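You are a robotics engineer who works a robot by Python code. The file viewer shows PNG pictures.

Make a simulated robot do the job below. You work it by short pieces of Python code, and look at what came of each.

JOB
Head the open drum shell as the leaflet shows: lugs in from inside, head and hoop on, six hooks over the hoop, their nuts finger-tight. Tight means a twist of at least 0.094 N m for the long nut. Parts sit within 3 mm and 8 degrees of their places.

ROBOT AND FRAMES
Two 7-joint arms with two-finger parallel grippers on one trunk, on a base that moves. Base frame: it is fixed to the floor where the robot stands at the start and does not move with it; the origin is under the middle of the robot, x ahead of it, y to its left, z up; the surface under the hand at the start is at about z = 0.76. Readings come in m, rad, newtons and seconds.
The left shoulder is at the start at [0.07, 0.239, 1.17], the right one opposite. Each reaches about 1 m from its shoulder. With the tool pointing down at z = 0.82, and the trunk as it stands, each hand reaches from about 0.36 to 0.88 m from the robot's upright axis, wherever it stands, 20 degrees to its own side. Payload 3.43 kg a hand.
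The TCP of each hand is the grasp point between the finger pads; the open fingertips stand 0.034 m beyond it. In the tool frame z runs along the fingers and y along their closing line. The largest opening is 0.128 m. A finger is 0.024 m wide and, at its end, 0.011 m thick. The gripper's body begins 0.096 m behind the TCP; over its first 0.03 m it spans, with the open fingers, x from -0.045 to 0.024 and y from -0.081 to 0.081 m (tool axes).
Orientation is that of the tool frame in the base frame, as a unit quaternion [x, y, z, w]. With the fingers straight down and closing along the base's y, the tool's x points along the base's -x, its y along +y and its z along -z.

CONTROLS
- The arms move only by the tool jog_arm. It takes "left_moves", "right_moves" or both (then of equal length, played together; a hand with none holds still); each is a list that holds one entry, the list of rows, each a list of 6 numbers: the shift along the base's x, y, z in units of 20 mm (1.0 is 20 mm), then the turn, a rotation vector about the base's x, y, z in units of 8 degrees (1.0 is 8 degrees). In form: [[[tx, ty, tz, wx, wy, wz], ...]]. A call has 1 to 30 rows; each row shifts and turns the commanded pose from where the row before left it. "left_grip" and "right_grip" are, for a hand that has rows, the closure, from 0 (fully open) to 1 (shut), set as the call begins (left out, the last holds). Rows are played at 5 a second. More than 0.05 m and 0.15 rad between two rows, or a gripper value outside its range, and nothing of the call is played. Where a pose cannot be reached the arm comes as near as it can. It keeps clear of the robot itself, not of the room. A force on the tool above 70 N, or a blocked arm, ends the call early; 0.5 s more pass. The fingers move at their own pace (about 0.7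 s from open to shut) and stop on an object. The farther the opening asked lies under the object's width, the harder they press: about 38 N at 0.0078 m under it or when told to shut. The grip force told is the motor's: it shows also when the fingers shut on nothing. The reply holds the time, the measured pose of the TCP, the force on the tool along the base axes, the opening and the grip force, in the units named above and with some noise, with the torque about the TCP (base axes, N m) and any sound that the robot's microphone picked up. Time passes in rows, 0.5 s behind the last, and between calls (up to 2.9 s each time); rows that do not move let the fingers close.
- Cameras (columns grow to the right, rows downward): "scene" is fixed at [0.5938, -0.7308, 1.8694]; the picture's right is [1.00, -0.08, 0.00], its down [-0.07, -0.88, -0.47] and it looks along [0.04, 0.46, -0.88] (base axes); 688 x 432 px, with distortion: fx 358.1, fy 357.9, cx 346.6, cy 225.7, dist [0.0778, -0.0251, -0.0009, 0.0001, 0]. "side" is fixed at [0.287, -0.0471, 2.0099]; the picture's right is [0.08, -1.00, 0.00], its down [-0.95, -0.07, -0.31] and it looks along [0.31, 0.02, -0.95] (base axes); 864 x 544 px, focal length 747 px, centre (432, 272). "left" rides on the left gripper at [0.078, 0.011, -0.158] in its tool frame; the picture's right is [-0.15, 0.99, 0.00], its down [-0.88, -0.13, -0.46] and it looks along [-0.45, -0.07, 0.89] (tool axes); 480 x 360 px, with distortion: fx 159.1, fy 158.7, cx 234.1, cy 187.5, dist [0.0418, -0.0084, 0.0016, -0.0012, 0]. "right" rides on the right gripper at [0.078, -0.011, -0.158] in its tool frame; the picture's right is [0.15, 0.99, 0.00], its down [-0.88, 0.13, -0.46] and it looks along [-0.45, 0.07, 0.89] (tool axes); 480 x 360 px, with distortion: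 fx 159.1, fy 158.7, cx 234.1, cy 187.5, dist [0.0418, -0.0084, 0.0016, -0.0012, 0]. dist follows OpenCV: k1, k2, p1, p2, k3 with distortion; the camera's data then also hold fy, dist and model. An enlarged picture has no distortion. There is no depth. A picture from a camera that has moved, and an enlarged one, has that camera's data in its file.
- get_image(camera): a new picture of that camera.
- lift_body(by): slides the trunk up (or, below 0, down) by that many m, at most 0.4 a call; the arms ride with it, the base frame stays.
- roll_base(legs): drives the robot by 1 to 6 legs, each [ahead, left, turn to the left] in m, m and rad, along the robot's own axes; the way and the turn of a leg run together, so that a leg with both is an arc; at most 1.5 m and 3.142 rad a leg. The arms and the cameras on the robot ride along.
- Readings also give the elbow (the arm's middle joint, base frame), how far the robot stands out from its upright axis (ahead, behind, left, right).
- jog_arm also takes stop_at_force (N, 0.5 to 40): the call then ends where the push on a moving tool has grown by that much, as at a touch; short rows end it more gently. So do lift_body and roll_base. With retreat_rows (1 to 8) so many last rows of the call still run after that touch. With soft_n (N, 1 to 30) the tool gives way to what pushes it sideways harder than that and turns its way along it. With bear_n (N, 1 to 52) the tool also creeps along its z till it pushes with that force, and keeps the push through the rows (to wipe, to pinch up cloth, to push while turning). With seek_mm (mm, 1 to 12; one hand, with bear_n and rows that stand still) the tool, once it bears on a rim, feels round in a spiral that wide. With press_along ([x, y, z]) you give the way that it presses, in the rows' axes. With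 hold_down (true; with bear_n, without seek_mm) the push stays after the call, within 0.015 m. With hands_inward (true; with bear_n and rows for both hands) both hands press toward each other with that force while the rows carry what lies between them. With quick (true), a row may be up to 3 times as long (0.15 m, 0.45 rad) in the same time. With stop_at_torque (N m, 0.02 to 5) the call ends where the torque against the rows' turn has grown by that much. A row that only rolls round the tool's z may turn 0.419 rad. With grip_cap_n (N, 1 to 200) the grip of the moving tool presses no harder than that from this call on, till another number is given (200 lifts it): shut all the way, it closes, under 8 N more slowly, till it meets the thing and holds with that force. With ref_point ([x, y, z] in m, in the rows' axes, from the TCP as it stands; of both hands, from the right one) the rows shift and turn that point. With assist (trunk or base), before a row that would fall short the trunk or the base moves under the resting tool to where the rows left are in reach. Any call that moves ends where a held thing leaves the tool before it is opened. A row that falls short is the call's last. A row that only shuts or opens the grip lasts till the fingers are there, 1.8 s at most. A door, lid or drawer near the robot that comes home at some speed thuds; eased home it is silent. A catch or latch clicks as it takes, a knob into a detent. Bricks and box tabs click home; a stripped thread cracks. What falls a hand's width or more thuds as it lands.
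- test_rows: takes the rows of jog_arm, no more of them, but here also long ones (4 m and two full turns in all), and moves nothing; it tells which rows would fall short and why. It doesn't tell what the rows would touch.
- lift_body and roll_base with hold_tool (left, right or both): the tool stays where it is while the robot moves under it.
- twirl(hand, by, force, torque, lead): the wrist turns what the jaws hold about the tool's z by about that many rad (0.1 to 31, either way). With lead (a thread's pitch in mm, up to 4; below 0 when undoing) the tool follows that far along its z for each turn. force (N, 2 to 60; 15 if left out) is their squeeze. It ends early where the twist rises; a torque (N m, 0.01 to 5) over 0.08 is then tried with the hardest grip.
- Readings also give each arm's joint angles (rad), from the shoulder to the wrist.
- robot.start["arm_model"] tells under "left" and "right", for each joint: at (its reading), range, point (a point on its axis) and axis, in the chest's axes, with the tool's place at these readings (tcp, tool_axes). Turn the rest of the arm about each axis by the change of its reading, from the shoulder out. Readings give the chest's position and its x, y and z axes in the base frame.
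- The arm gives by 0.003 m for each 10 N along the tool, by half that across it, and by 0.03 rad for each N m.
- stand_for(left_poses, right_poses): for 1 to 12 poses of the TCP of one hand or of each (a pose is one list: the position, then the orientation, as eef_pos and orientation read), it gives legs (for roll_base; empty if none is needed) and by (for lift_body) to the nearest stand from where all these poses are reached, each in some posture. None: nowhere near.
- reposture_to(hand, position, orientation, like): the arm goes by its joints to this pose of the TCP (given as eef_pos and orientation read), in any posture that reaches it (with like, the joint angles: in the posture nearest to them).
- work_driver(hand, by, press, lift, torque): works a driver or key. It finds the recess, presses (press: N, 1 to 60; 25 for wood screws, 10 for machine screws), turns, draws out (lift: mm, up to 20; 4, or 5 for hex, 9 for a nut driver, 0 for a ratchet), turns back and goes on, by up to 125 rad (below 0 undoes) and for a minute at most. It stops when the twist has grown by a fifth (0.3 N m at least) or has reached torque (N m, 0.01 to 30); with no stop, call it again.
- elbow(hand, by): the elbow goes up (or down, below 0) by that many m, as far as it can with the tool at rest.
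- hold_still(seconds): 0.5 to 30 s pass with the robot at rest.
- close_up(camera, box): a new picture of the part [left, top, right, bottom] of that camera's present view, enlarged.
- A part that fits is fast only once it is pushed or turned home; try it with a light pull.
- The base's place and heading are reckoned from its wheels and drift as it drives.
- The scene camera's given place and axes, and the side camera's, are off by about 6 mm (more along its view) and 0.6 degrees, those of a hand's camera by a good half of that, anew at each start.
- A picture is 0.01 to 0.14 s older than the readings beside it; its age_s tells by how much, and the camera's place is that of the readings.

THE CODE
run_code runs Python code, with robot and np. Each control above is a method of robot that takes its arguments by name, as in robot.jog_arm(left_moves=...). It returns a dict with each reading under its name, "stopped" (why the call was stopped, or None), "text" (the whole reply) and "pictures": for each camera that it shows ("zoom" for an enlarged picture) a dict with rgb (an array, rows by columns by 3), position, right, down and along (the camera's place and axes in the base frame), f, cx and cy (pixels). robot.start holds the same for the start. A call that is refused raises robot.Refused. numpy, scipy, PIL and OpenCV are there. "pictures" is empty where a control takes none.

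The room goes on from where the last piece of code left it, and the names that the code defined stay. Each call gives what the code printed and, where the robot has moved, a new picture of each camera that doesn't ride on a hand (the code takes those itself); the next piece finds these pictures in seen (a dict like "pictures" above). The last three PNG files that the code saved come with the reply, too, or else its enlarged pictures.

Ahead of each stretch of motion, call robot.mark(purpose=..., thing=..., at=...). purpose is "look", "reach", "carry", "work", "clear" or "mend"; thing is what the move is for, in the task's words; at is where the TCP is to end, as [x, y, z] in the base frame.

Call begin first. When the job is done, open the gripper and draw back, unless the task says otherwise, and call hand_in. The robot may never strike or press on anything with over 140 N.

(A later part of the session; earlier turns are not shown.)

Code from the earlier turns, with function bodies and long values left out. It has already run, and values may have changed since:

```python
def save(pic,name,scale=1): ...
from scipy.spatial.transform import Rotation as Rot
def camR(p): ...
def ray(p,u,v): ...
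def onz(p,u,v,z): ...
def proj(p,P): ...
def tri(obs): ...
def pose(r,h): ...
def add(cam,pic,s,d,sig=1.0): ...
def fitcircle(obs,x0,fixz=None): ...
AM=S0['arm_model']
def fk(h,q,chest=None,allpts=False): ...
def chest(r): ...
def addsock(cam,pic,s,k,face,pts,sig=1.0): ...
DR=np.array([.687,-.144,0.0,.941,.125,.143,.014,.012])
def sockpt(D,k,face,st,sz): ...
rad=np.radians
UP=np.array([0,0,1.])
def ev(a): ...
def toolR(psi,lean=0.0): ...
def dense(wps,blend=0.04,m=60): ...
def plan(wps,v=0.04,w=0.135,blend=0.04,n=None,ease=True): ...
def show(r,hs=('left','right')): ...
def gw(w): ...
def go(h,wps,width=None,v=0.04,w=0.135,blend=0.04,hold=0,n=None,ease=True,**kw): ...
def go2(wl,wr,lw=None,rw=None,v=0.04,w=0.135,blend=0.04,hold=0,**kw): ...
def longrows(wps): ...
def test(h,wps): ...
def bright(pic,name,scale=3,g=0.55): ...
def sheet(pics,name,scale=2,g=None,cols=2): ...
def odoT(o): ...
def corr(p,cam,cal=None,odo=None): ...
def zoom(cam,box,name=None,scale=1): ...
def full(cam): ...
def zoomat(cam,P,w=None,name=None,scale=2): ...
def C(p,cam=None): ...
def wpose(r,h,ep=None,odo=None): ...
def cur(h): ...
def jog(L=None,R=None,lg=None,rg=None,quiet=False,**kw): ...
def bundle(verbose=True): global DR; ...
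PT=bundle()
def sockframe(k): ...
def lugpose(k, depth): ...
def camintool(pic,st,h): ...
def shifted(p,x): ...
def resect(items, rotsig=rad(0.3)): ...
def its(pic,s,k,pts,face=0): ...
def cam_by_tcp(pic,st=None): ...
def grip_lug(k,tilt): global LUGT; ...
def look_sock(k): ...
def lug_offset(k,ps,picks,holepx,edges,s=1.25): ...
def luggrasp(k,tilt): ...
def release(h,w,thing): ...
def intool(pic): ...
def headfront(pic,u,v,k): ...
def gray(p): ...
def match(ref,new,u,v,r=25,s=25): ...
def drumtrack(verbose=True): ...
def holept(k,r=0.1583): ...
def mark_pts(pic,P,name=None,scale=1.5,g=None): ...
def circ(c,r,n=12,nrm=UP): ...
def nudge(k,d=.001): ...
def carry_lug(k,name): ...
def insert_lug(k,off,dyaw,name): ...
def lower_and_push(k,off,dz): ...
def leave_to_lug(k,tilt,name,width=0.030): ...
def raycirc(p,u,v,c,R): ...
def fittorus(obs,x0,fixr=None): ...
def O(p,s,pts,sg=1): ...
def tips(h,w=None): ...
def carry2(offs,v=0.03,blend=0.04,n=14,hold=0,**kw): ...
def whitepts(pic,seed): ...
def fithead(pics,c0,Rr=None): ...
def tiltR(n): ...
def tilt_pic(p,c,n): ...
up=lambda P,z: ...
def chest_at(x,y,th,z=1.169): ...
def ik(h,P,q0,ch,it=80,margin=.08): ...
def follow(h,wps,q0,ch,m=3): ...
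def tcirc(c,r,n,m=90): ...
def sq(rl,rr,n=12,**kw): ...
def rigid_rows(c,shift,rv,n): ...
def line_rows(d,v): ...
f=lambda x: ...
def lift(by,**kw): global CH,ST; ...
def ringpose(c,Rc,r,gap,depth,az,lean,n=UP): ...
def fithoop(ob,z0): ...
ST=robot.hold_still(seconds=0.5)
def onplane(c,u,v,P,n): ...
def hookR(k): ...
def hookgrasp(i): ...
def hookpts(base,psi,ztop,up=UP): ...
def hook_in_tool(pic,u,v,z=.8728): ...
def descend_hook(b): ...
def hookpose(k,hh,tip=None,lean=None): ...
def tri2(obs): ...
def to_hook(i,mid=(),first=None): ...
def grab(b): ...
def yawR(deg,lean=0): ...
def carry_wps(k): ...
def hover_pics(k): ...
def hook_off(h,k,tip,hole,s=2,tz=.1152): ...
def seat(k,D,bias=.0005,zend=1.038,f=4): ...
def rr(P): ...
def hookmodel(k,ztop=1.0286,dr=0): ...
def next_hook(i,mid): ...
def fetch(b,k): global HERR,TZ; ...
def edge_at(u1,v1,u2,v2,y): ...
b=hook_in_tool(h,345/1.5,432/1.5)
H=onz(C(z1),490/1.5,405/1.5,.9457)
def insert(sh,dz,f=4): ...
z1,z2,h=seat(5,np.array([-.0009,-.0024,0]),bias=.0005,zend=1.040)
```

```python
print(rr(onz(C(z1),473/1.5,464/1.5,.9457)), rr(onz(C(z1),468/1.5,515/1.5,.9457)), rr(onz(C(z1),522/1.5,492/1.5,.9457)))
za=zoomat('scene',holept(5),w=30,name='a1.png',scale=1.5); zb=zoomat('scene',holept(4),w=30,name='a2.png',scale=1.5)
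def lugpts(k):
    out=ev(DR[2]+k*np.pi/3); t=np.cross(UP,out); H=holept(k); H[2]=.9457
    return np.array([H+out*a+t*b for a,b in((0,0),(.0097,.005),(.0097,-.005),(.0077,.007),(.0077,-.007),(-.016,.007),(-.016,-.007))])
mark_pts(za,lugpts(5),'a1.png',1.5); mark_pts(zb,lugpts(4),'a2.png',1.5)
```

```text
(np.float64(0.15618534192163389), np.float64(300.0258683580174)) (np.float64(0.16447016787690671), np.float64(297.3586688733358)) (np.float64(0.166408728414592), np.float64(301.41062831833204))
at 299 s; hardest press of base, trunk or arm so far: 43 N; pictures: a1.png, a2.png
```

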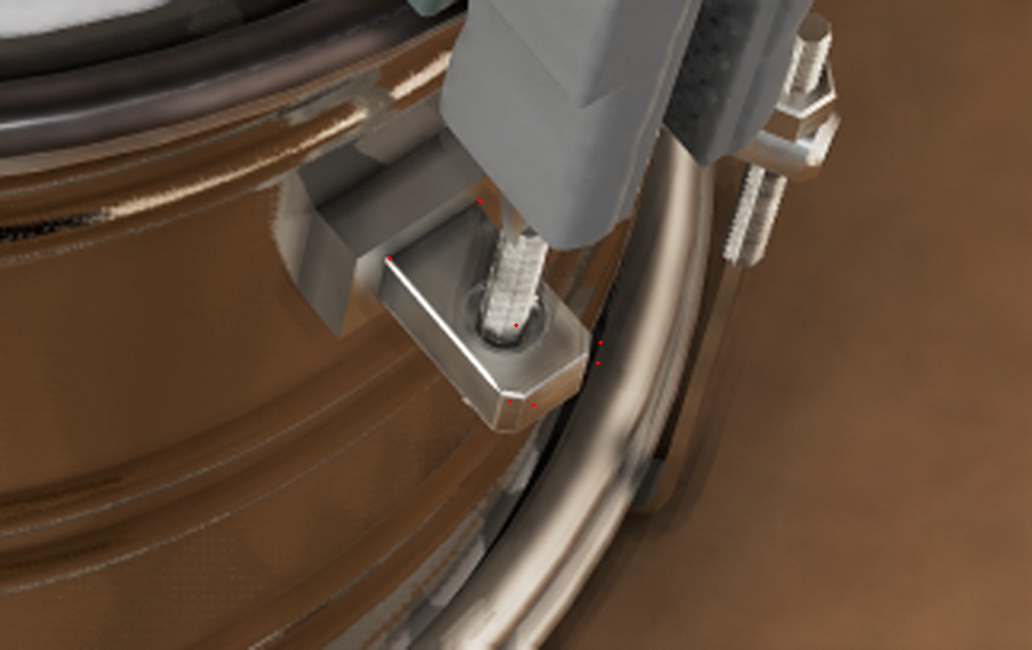

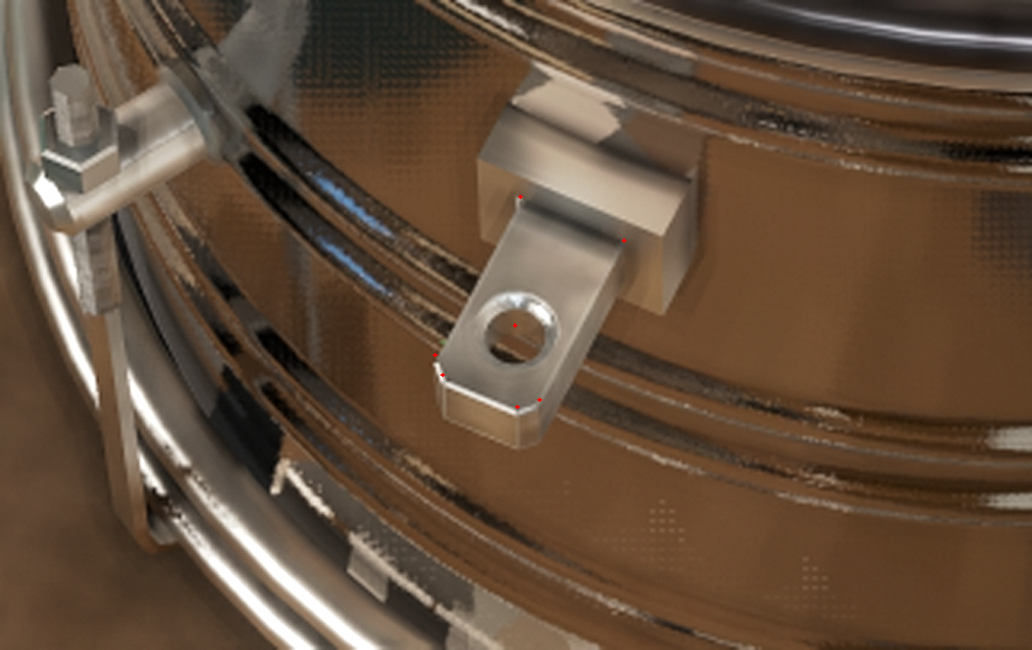

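```python
def swing(k,deg,shift=.0006,n=4,f=3):
    p,R=cur('left'); out=ev(DR[2]+k*np.pi/3); piv=holept(k); piv[2]=1.026
    w=np.cross(out,UP)*rad(deg)/n; d=np.cross(w,p-piv)+out*shift/n
    robot.mark(purpose='mend',thing='lug',at=(p+d*n).tolist())
    jog(L=np.r_[np.tile(np.r_[d/.02,w/rad(8)],(n,1)),np.zeros((1,6))],stop_at_force=f,quiet=True)
    p2,R2=cur('left'); print(p2-p,np.degrees(Rot.from_matrix(R2@R.T).as_rotvec()),ST['stopped'],ST['left_ft_force'])
swing(5,1.7)
za=zoomat('scene',holept(5),w=30); mark_pts(za,lugpts(5),'a1.png',1.5)
z2=zoomat('side',holept(5)+UP*.03,w=100,name='a2.png',scale=1.2)
```

```text
[0.0001 0.0004 0.0005] [-1.223  -0.7528  0.1551] None [-0.1, 0.1, 4.0]
at 300 s; hardest press of base, trunk or arm so far: 43 N; pictures: scene, side, a1.png, a2.png
```

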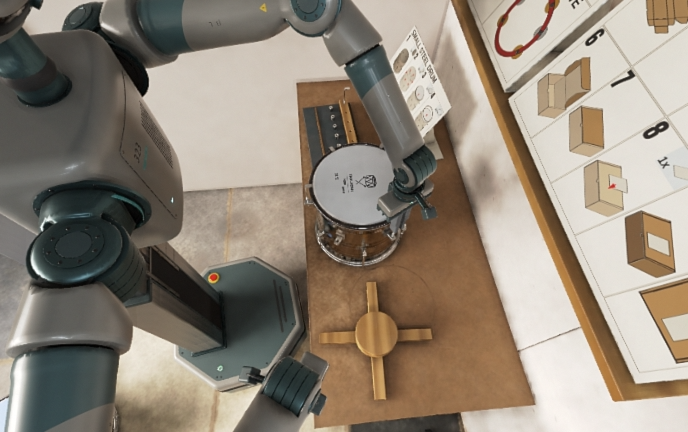

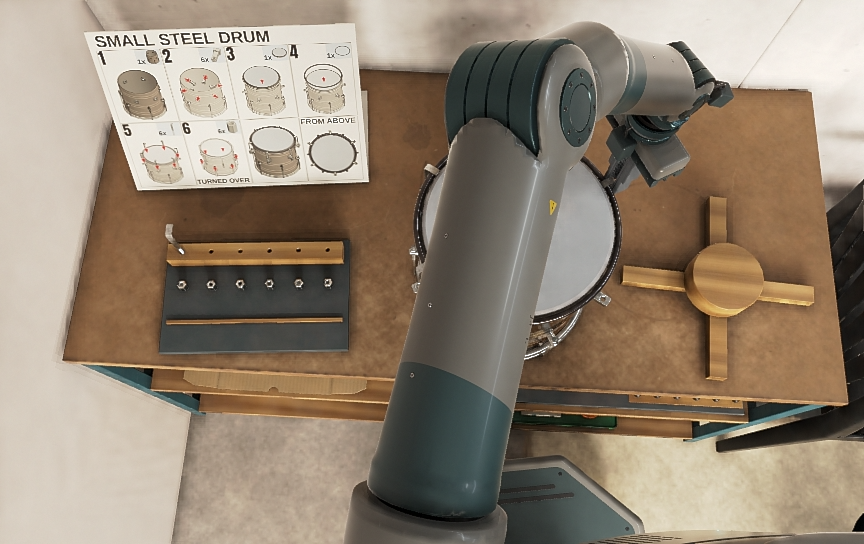

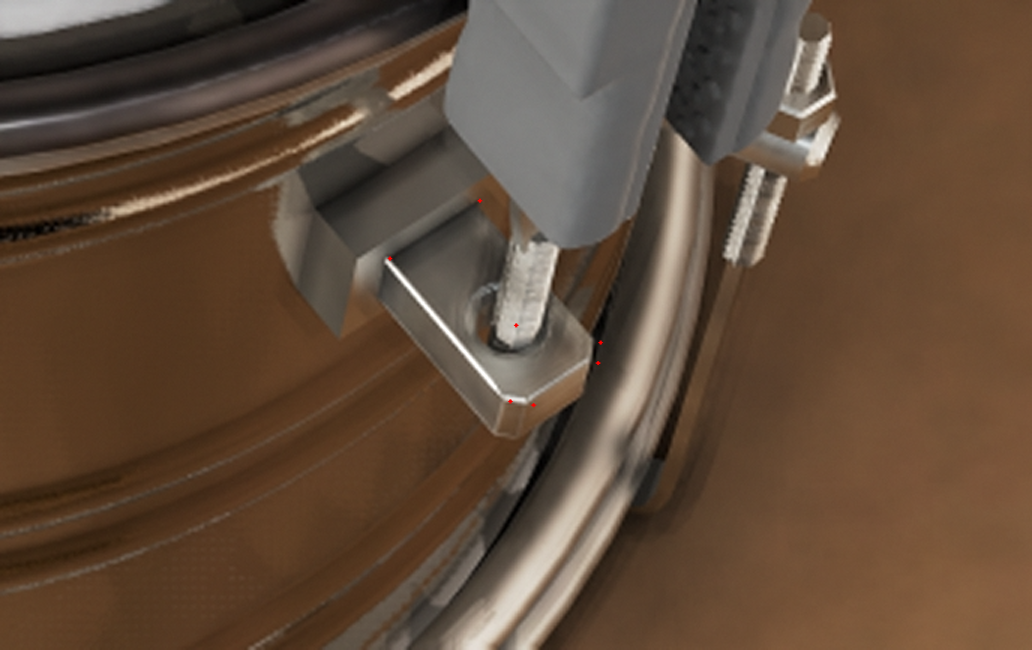

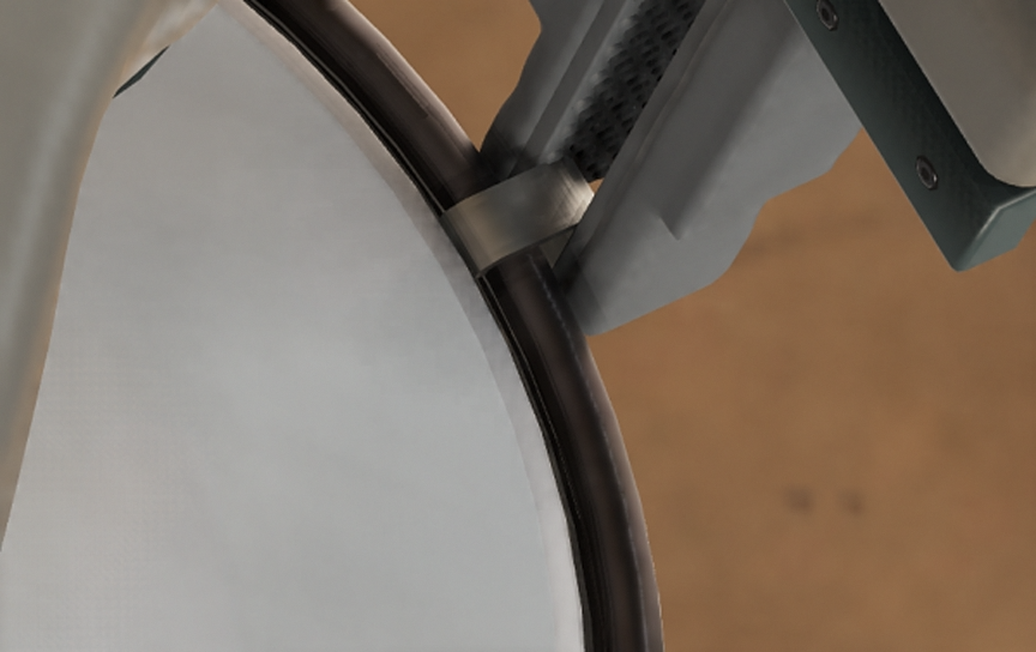

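```python
GOFF=np.array([-.0003,0,0])
h=next_hook(0,[(np.array([.72,-.08,1.095]),yawR(75),.06),(np.array([.685,.22,1.06]),yawR(25),.06)])
print([l for l in ST['text'].split('\n') if 'leant' in l])
za=zoomat('scene',holept(5)+UP*.04,w=50,name='a1.png',scale=1.5)
```

```text
every row is in reach
[-0.      0.0014 -0.0036] [0.0, 0.4, 0.3] None
[]
at 307 s; hardest press of base, trunk or arm so far: 43 N; pictures: scene, side, a3.png, a1.png
```

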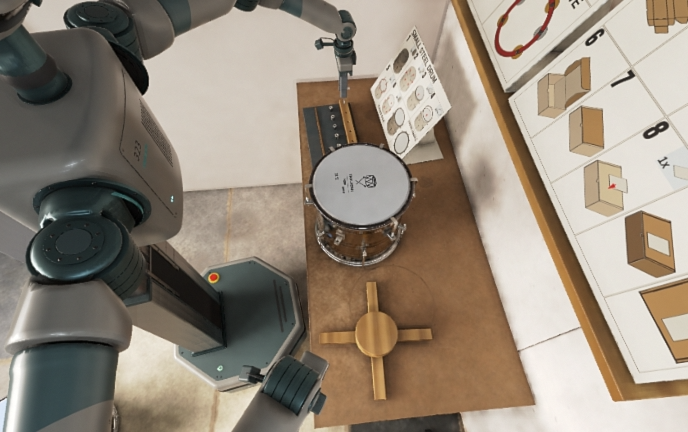

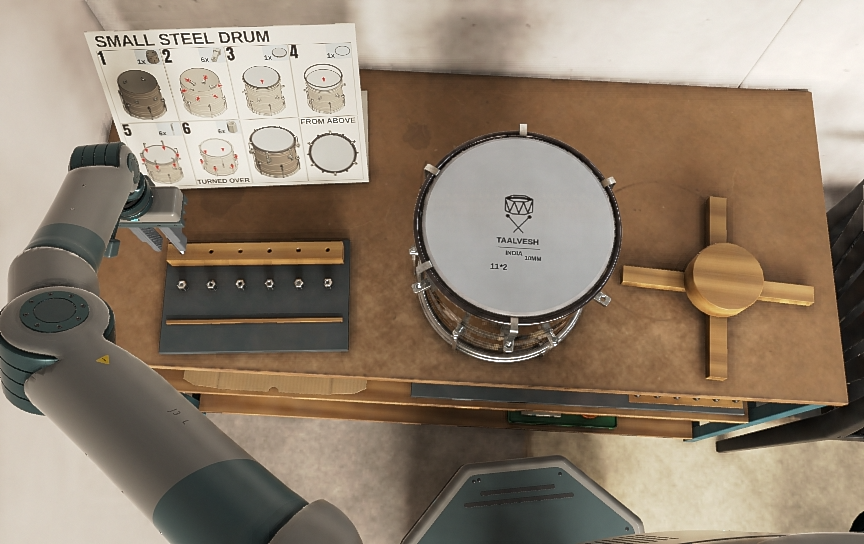

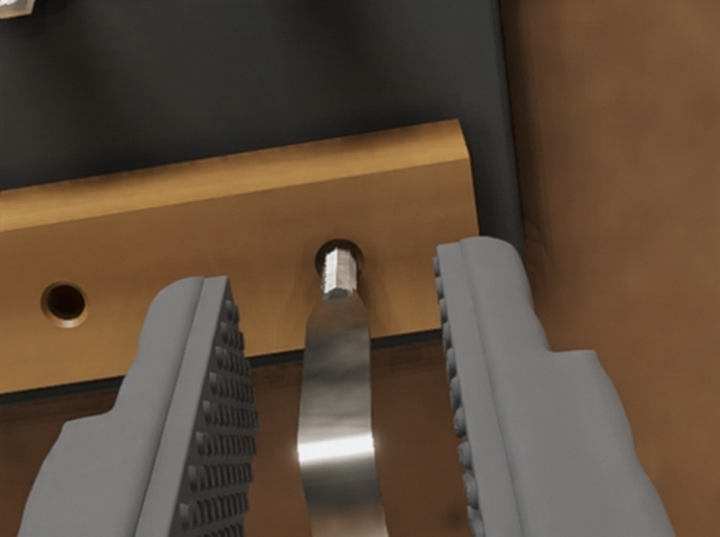

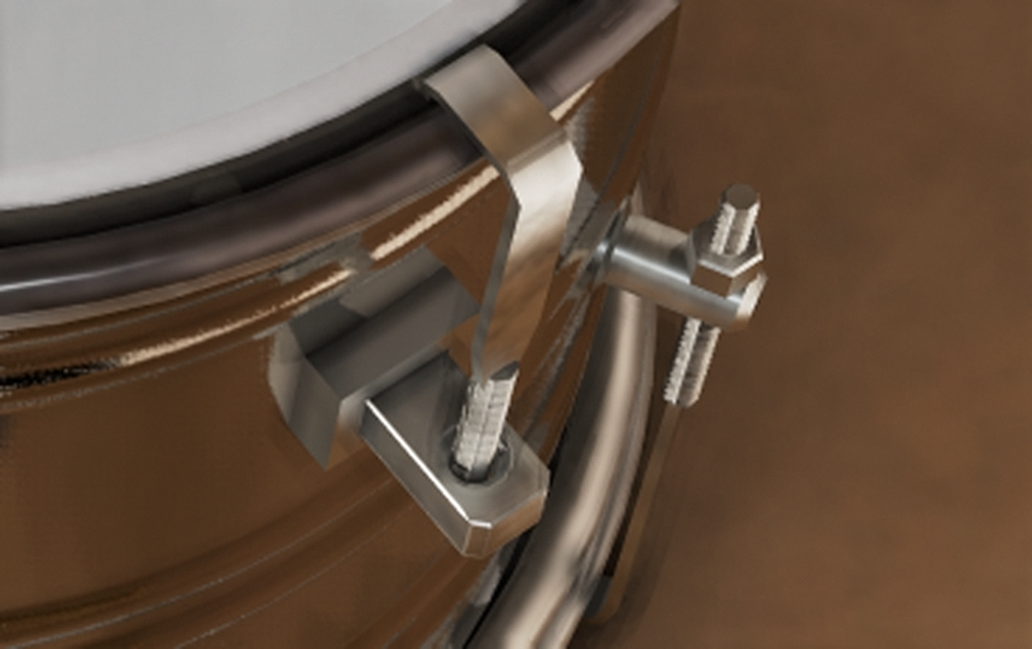

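```python
b=hook_in_tool(h,335.5/1.5,449/1.5); print(b)
TIP=np.array([-0.004,0.0007,0.113])
z1,z2,h=fetch(b+[0,0.0003,0],4); print(TZ,[l for l in ST['text'].split('\n') if 'leant' in l or 'short' in l])
```

```text
[-0.0072 -0.0017  0.0125]
shift [ 0.0003 -0.0009  0.    ] [-0.0014 -0.0002 -0.0004] z 0.885 0.009 [0.1, 0.1, -0.8]
every row is in reach
[ 0.0012 -0.      0.0036] [-0.4, -0.2, -0.7] [0.5972, 0.0089, 1.4744] None
0.11229999999999996 []
at 316 s; hardest press of base, trunk or arm so far: 43 N; pictures: scene, side, a1.png, a2.png, a3.png
```

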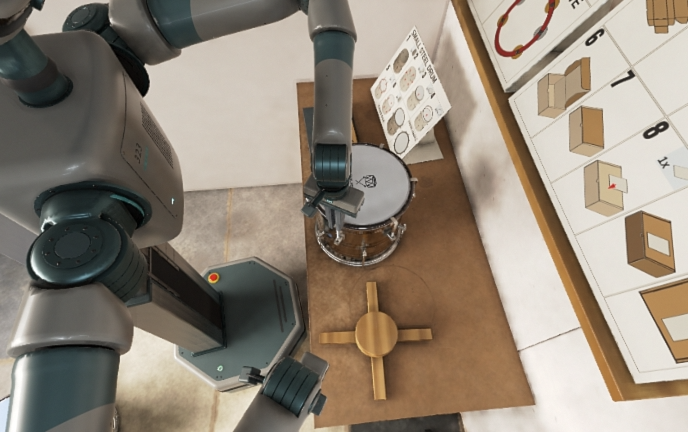

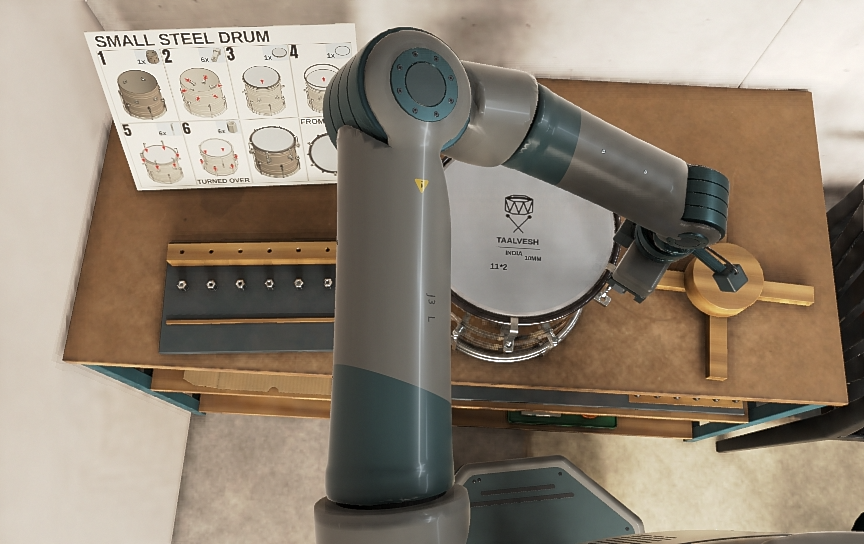

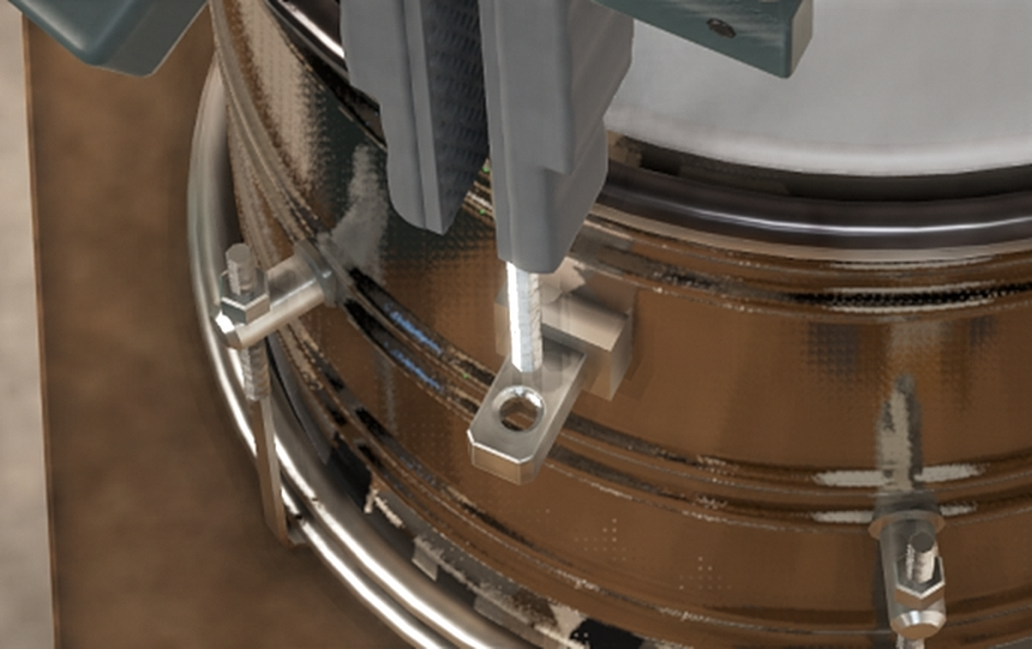

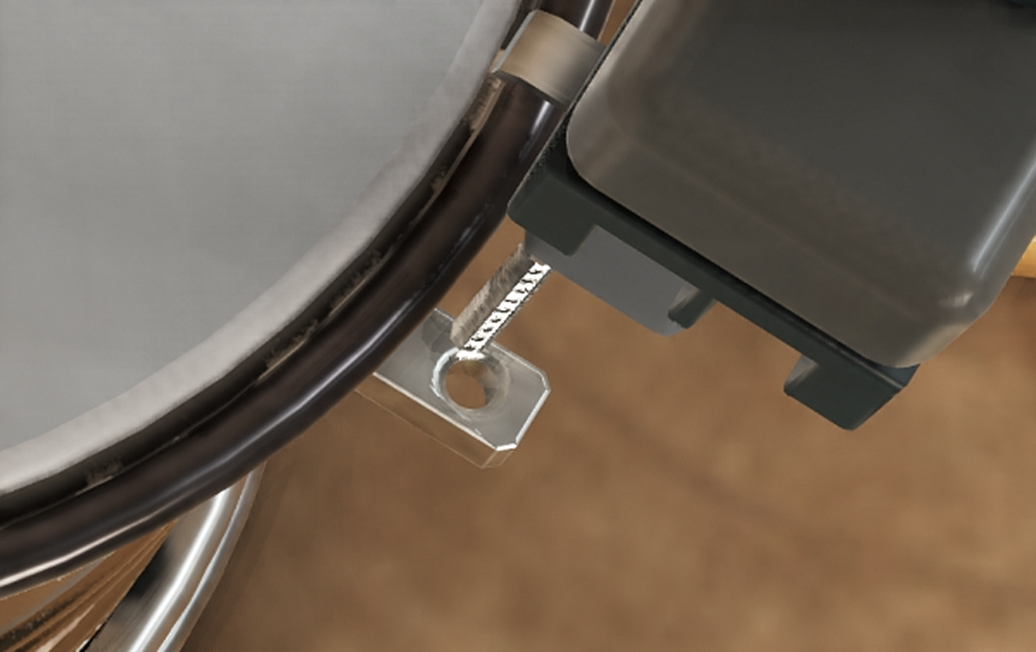

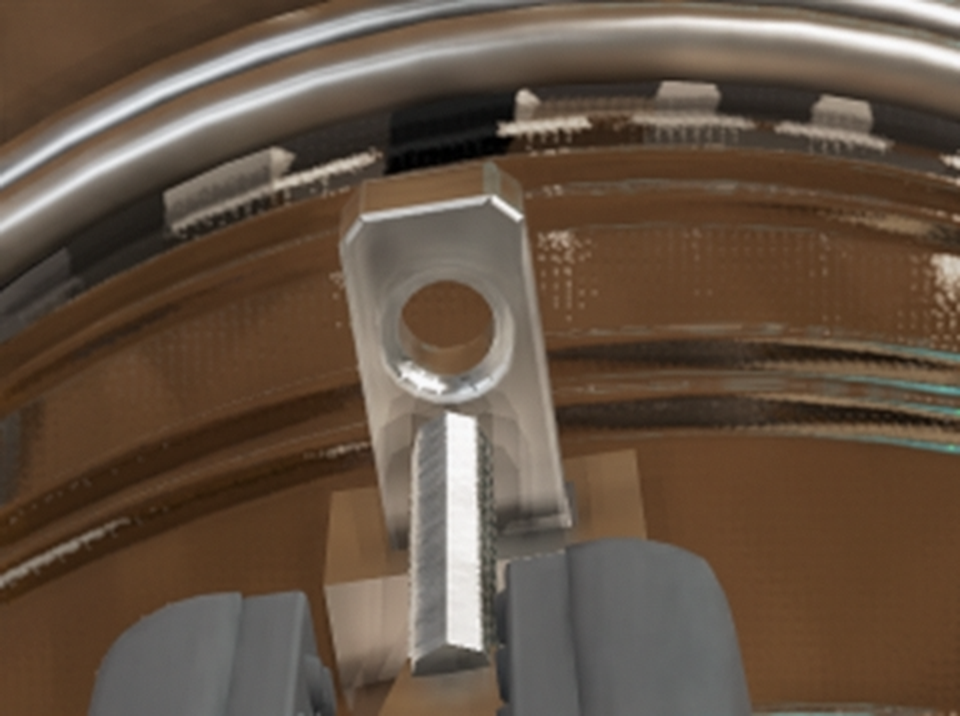

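```python
D=hook_off(h,4,(452,448),(447,333),tz=TZ)
tp=tri([(C(z1),527/1.5,362/1.5),(C(z2),470/1.2,339/1.2)]); ho=tri([(C(z1),520/1.5,409/1.5),(C(z2),470/1.2,380/1.2)]); print(tp,ho,ho[0]-tp[0])
```

```text
tip tool [-0.0048  0.0008  0.1123] hole world [ 0.6077 -0.2841  0.9457] [ 0.6078 -0.2815  0.9459] D [-0.002  -0.0031 -0.0165] out 0.0037303318117087076 tan -0.00020586271377251027 lean [-1.3201 -0.2381]
(array([ 0.6103, -0.2785,  0.9593]), [0.0003, 0.0003]) (array([ 0.6085, -0.2815,  0.9453]), [0.0002, 0.0002]) [-0.0018 -0.0031 -0.0139]
at 316 s; hardest press of base, trunk or arm so far: 43 N; pictures: none, as the robot has not moved
```

```python
z1,z2,h=seat(4,np.array([-.0014,-.0031,0]),bias=.0004,zend=1.0365)
za=zoomat('scene',holept(4),w=30); mark_pts(za,lugpts(4),'a3.png',1.5)
```

```text
moved [ 0.0007 -0.0033 -0.0363] z 1.0381 stopped in row 9 (left hand): the force on the tool changed by as much as was asked; the commanded pose now lies on the row's line, as far along as the tool got [2.2, 2.6, 0.8]
at 318 s; hardest press of base, trunk or arm so far: 43 N; pictures: scene, side, a1.png, a2.png, a3.png
```

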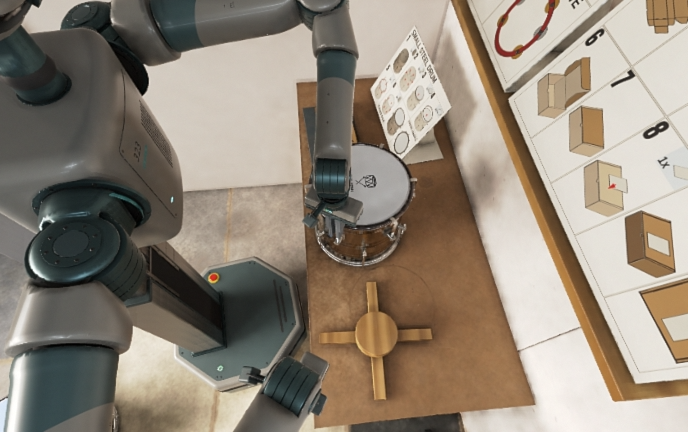

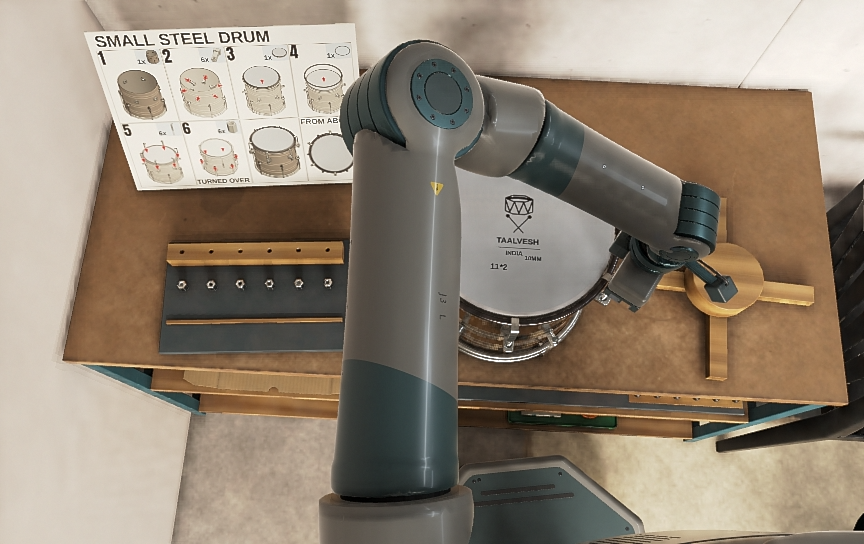

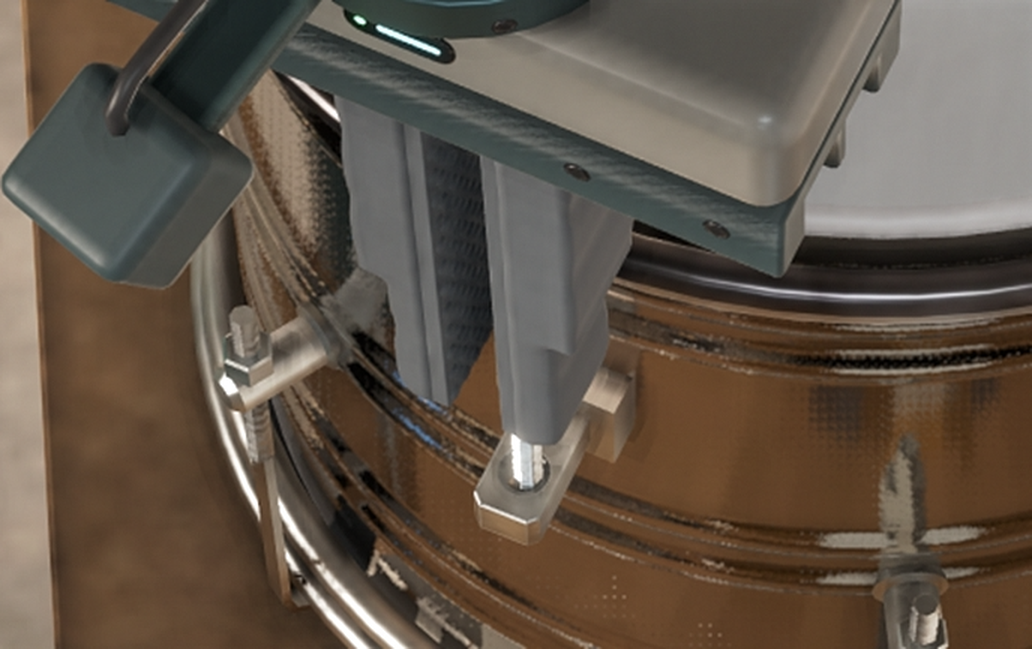

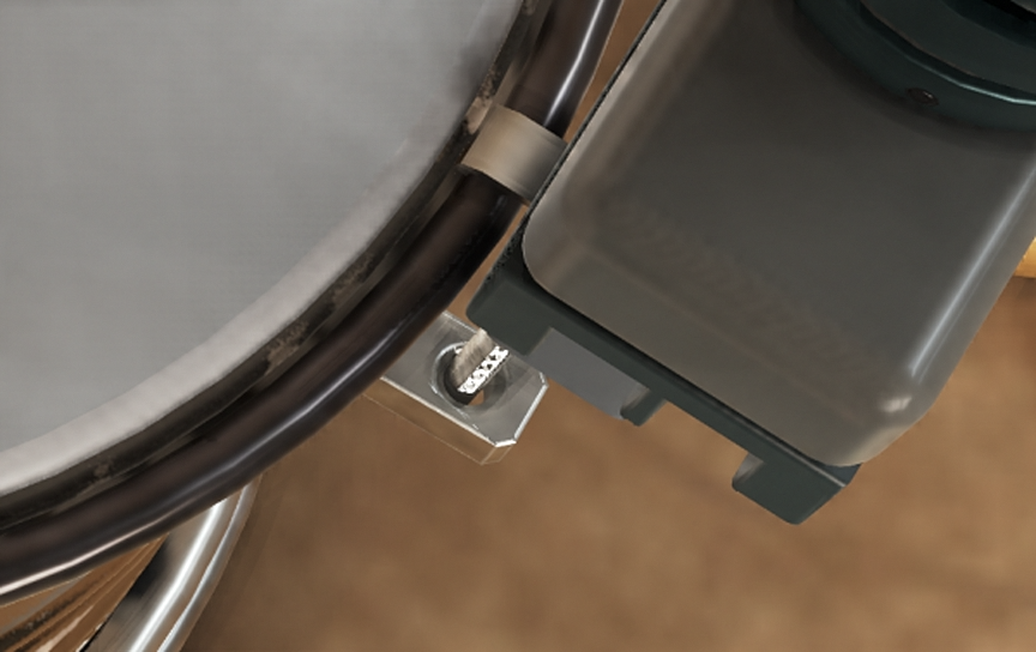

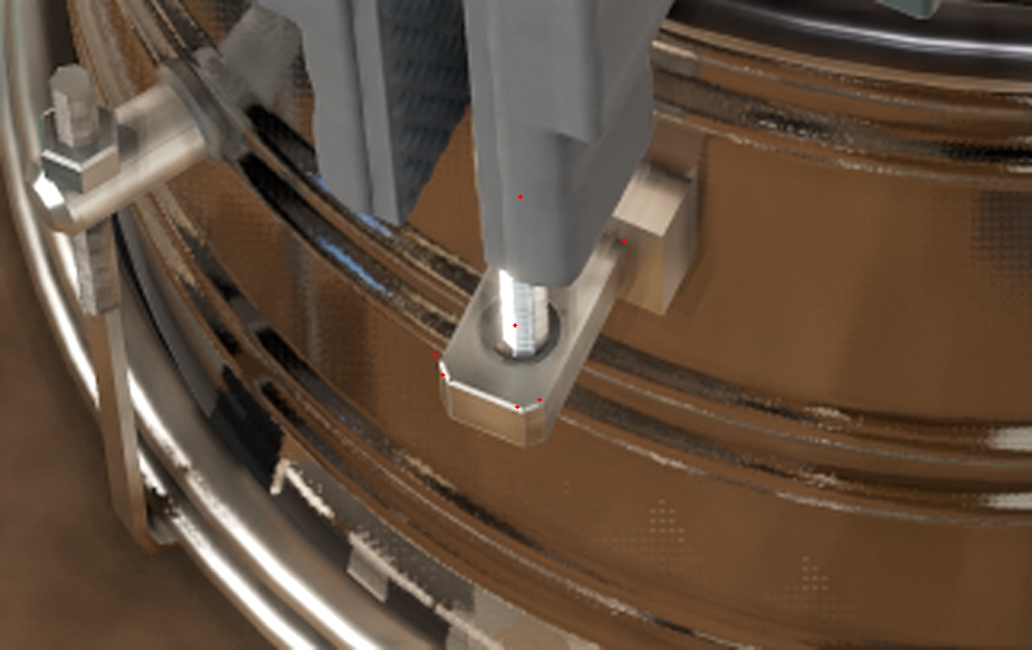

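```python
import time
print(np.array(AM['left']['range']).round(2)); print(np.array(AM['right']['range']).round(2))
print({k:v for k,v in PT.items() if k[0]=='n'})
za=zoomat('side',(PT['n1']+PT['n1'])/2,w=110,name='a1.png',scale=1.5); zb=zoomat('side',PT['n4'],w=110,name='a2.png',scale=1.5)
zc=zoomat('scene',[.6,.33,.78],w=70,name='a3.png',scale=2)
```

```text
[[-1.15  2.97]
 [-0.4   2.57]
 [-2.57  2.57]
 [ 0.03  2.51]
 [-2.86  2.86]
 [-2.01  2.01]
 [-3.    3.  ]]
[[-1.15  2.97]
 [-0.4   2.57]
 [-2.57  2.57]
 [ 0.03  2.51]
 [-2.86  2.86]
 [-2.01  2.01]
 [-3.    3.  ]]
{'n0': array([0.6239, 0.4039, 0.7899]), 'n1': array([0.6285, 0.3541, 0.7897]), 'n2': array([0.6332, 0.3044, 0.7896]), 'n3': array([0.638 , 0.2549, 0.7892]), 'n4': array([0.6428, 0.2052, 0.7892]), 'n5': array([0.6474, 0.1558, 0.7893])}
at 318 s; hardest press of base, trunk or arm so far: 43 N; pictures: a1.png, a2.png, a3.png
```

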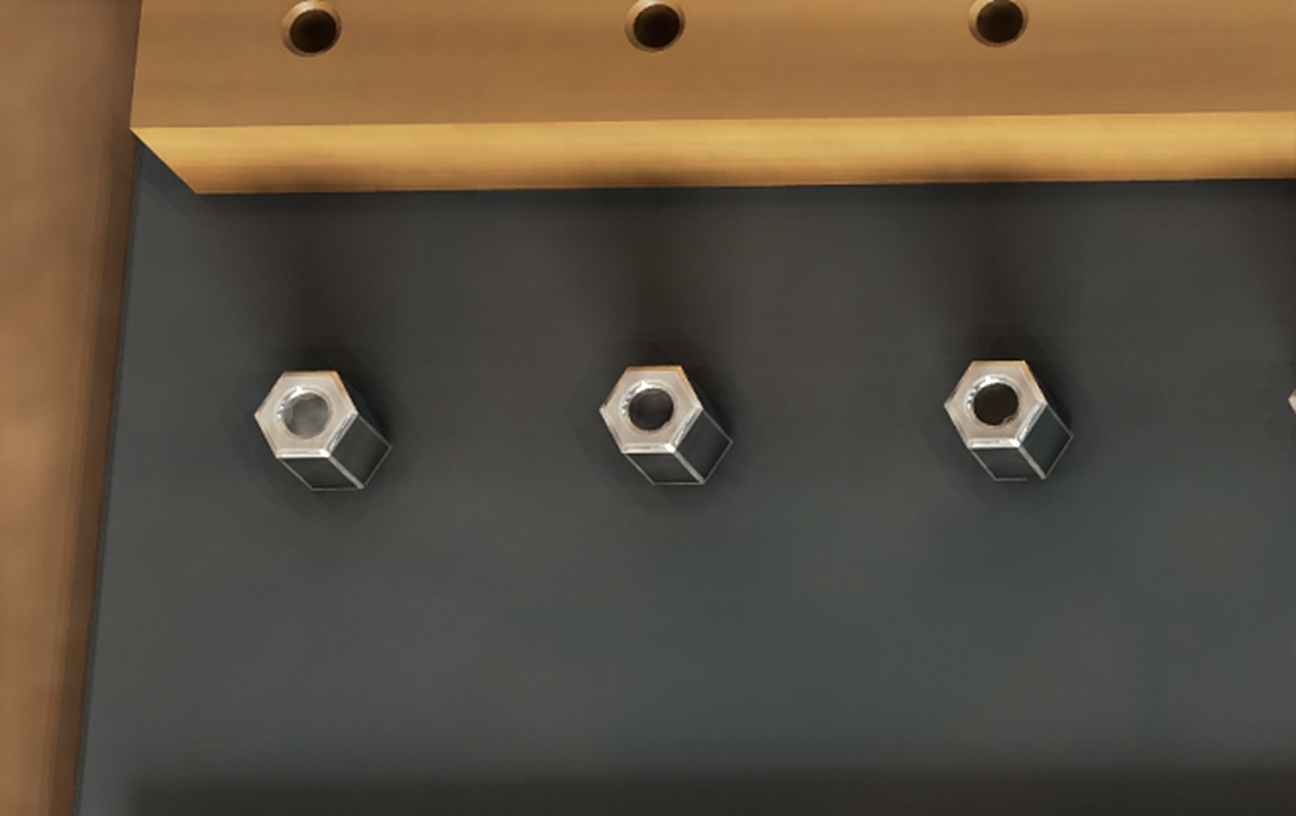

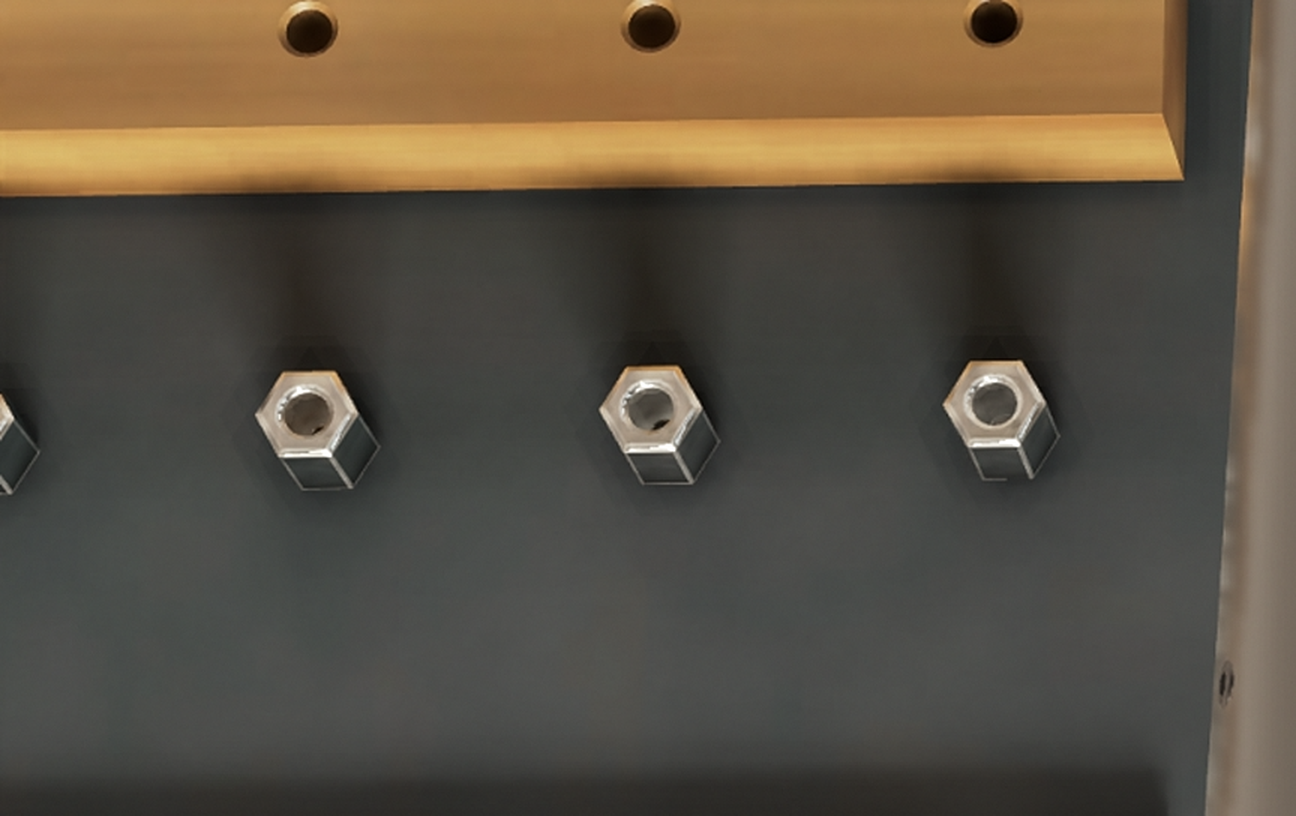

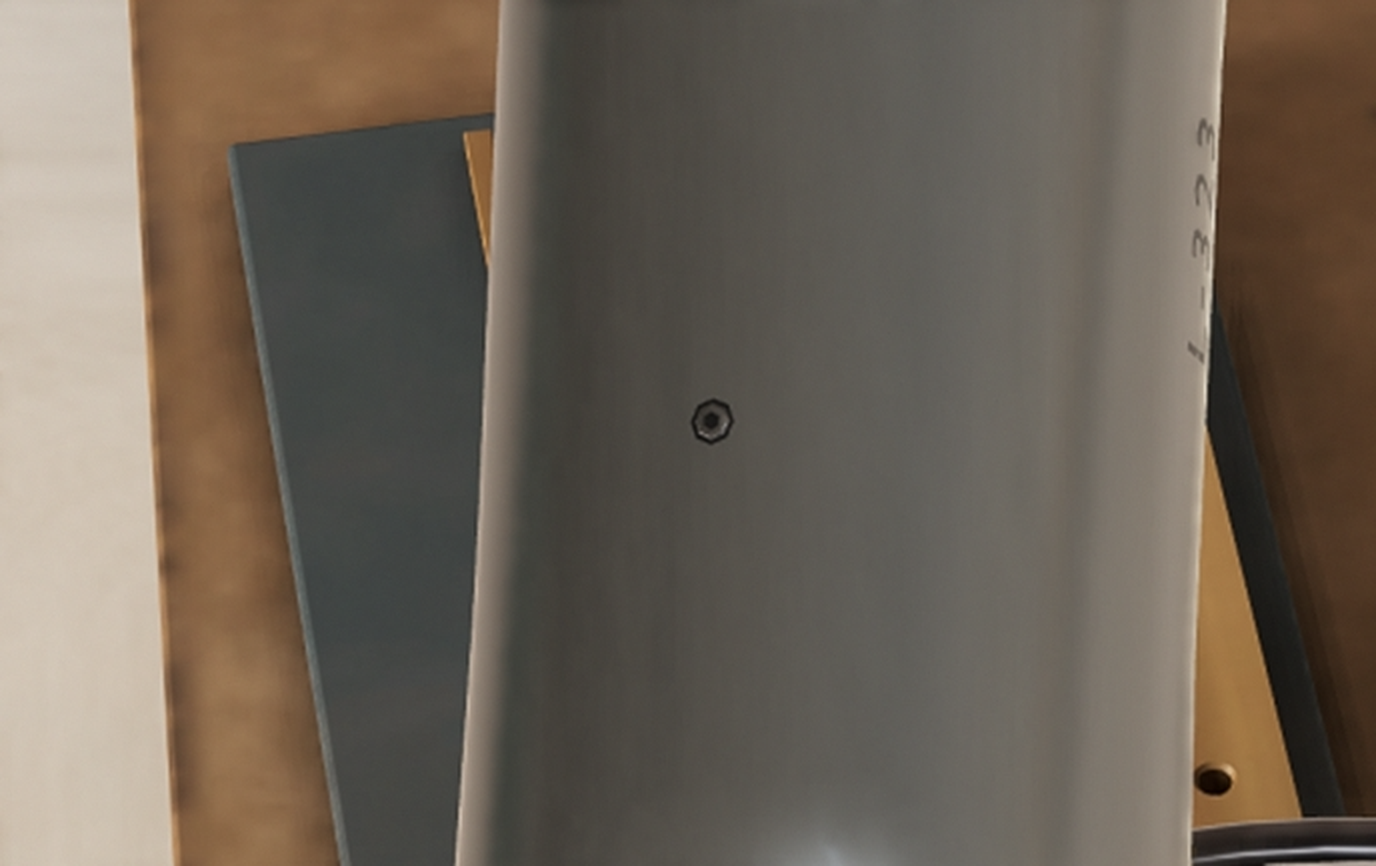

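```python
def vdrop(pic,top,bot,ztop,s=1.5):
    T=onz(C(pic),top[0]/s,top[1]/s,ztop); zs=np.linspace(ztop-.04,ztop,401)
    e=[np.linalg.norm(proj(C(pic),np.array([T[0],T[1],z]))[0]*s-bot) for z in zs]; i=int(np.argmin(e)); return T,zs[i],e[i]
print(vdrop(za,(328,456),(362,489),.789)); print(vdrop(za,(357,414),(391,446),.789)); print(vdrop(zb,(671,451),(693,484),.789))
print('rack',vdrop(za,(132,127),(197,193),.8015))
for P,(u,v) in zip(('n0','n1','n2'),((304,411),(649,406),(994,401))): print(onz(C(za),u/1.5,v/1.5,.7895),PT[P])
for P,(u,v) in zip(('n3','n4','n5'),((304,411),(649,406),(994,401))): print(onz(C(zb),u/1.5,v/1.5,.7895),PT[P])
zd=zoomat('side',[.56,.40,.775],w=70,name='a1.png',scale=1.5)
ze=zoomat('scene',[.56,.40,.775],w=25,name='a2.png',scale=1.5)
```

```text
(array([0.6179, 0.3994, 0.789 ]), np.float64(0.7726000000000001), np.float64(1.5899846827024255))
(array([0.6245, 0.3963, 0.789 ]), np.float64(0.7728), np.float64(0.2548541239020496))
(array([0.6366, 0.2011, 0.789 ]), np.float64(0.7714), np.float64(2.643900981552798))
rack (array([0.6616, 0.4321, 0.8015]), np.float64(0.7717999999999999), np.float64(2.7757883795420204))
[0.6243 0.4039 0.7895] [0.6239 0.4039 0.7899]
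[0.6289 0.3541 0.7895] [0.6285 0.3541 0.7897]
[0.6336 0.3044 0.7895] [0.6332 0.3044 0.7896]
[0.6383 0.2549 0.7895] [0.638  0.2549 0.7892]
[0.643  0.205  0.7895] [0.6428 0.2052 0.7892]
[0.6477 0.1552 0.7895] [0.6474 0.1558 0.7893]
at 318 s; hardest press of base, trunk or arm so far: 43 N; pictures: a1.png, a2.png
```

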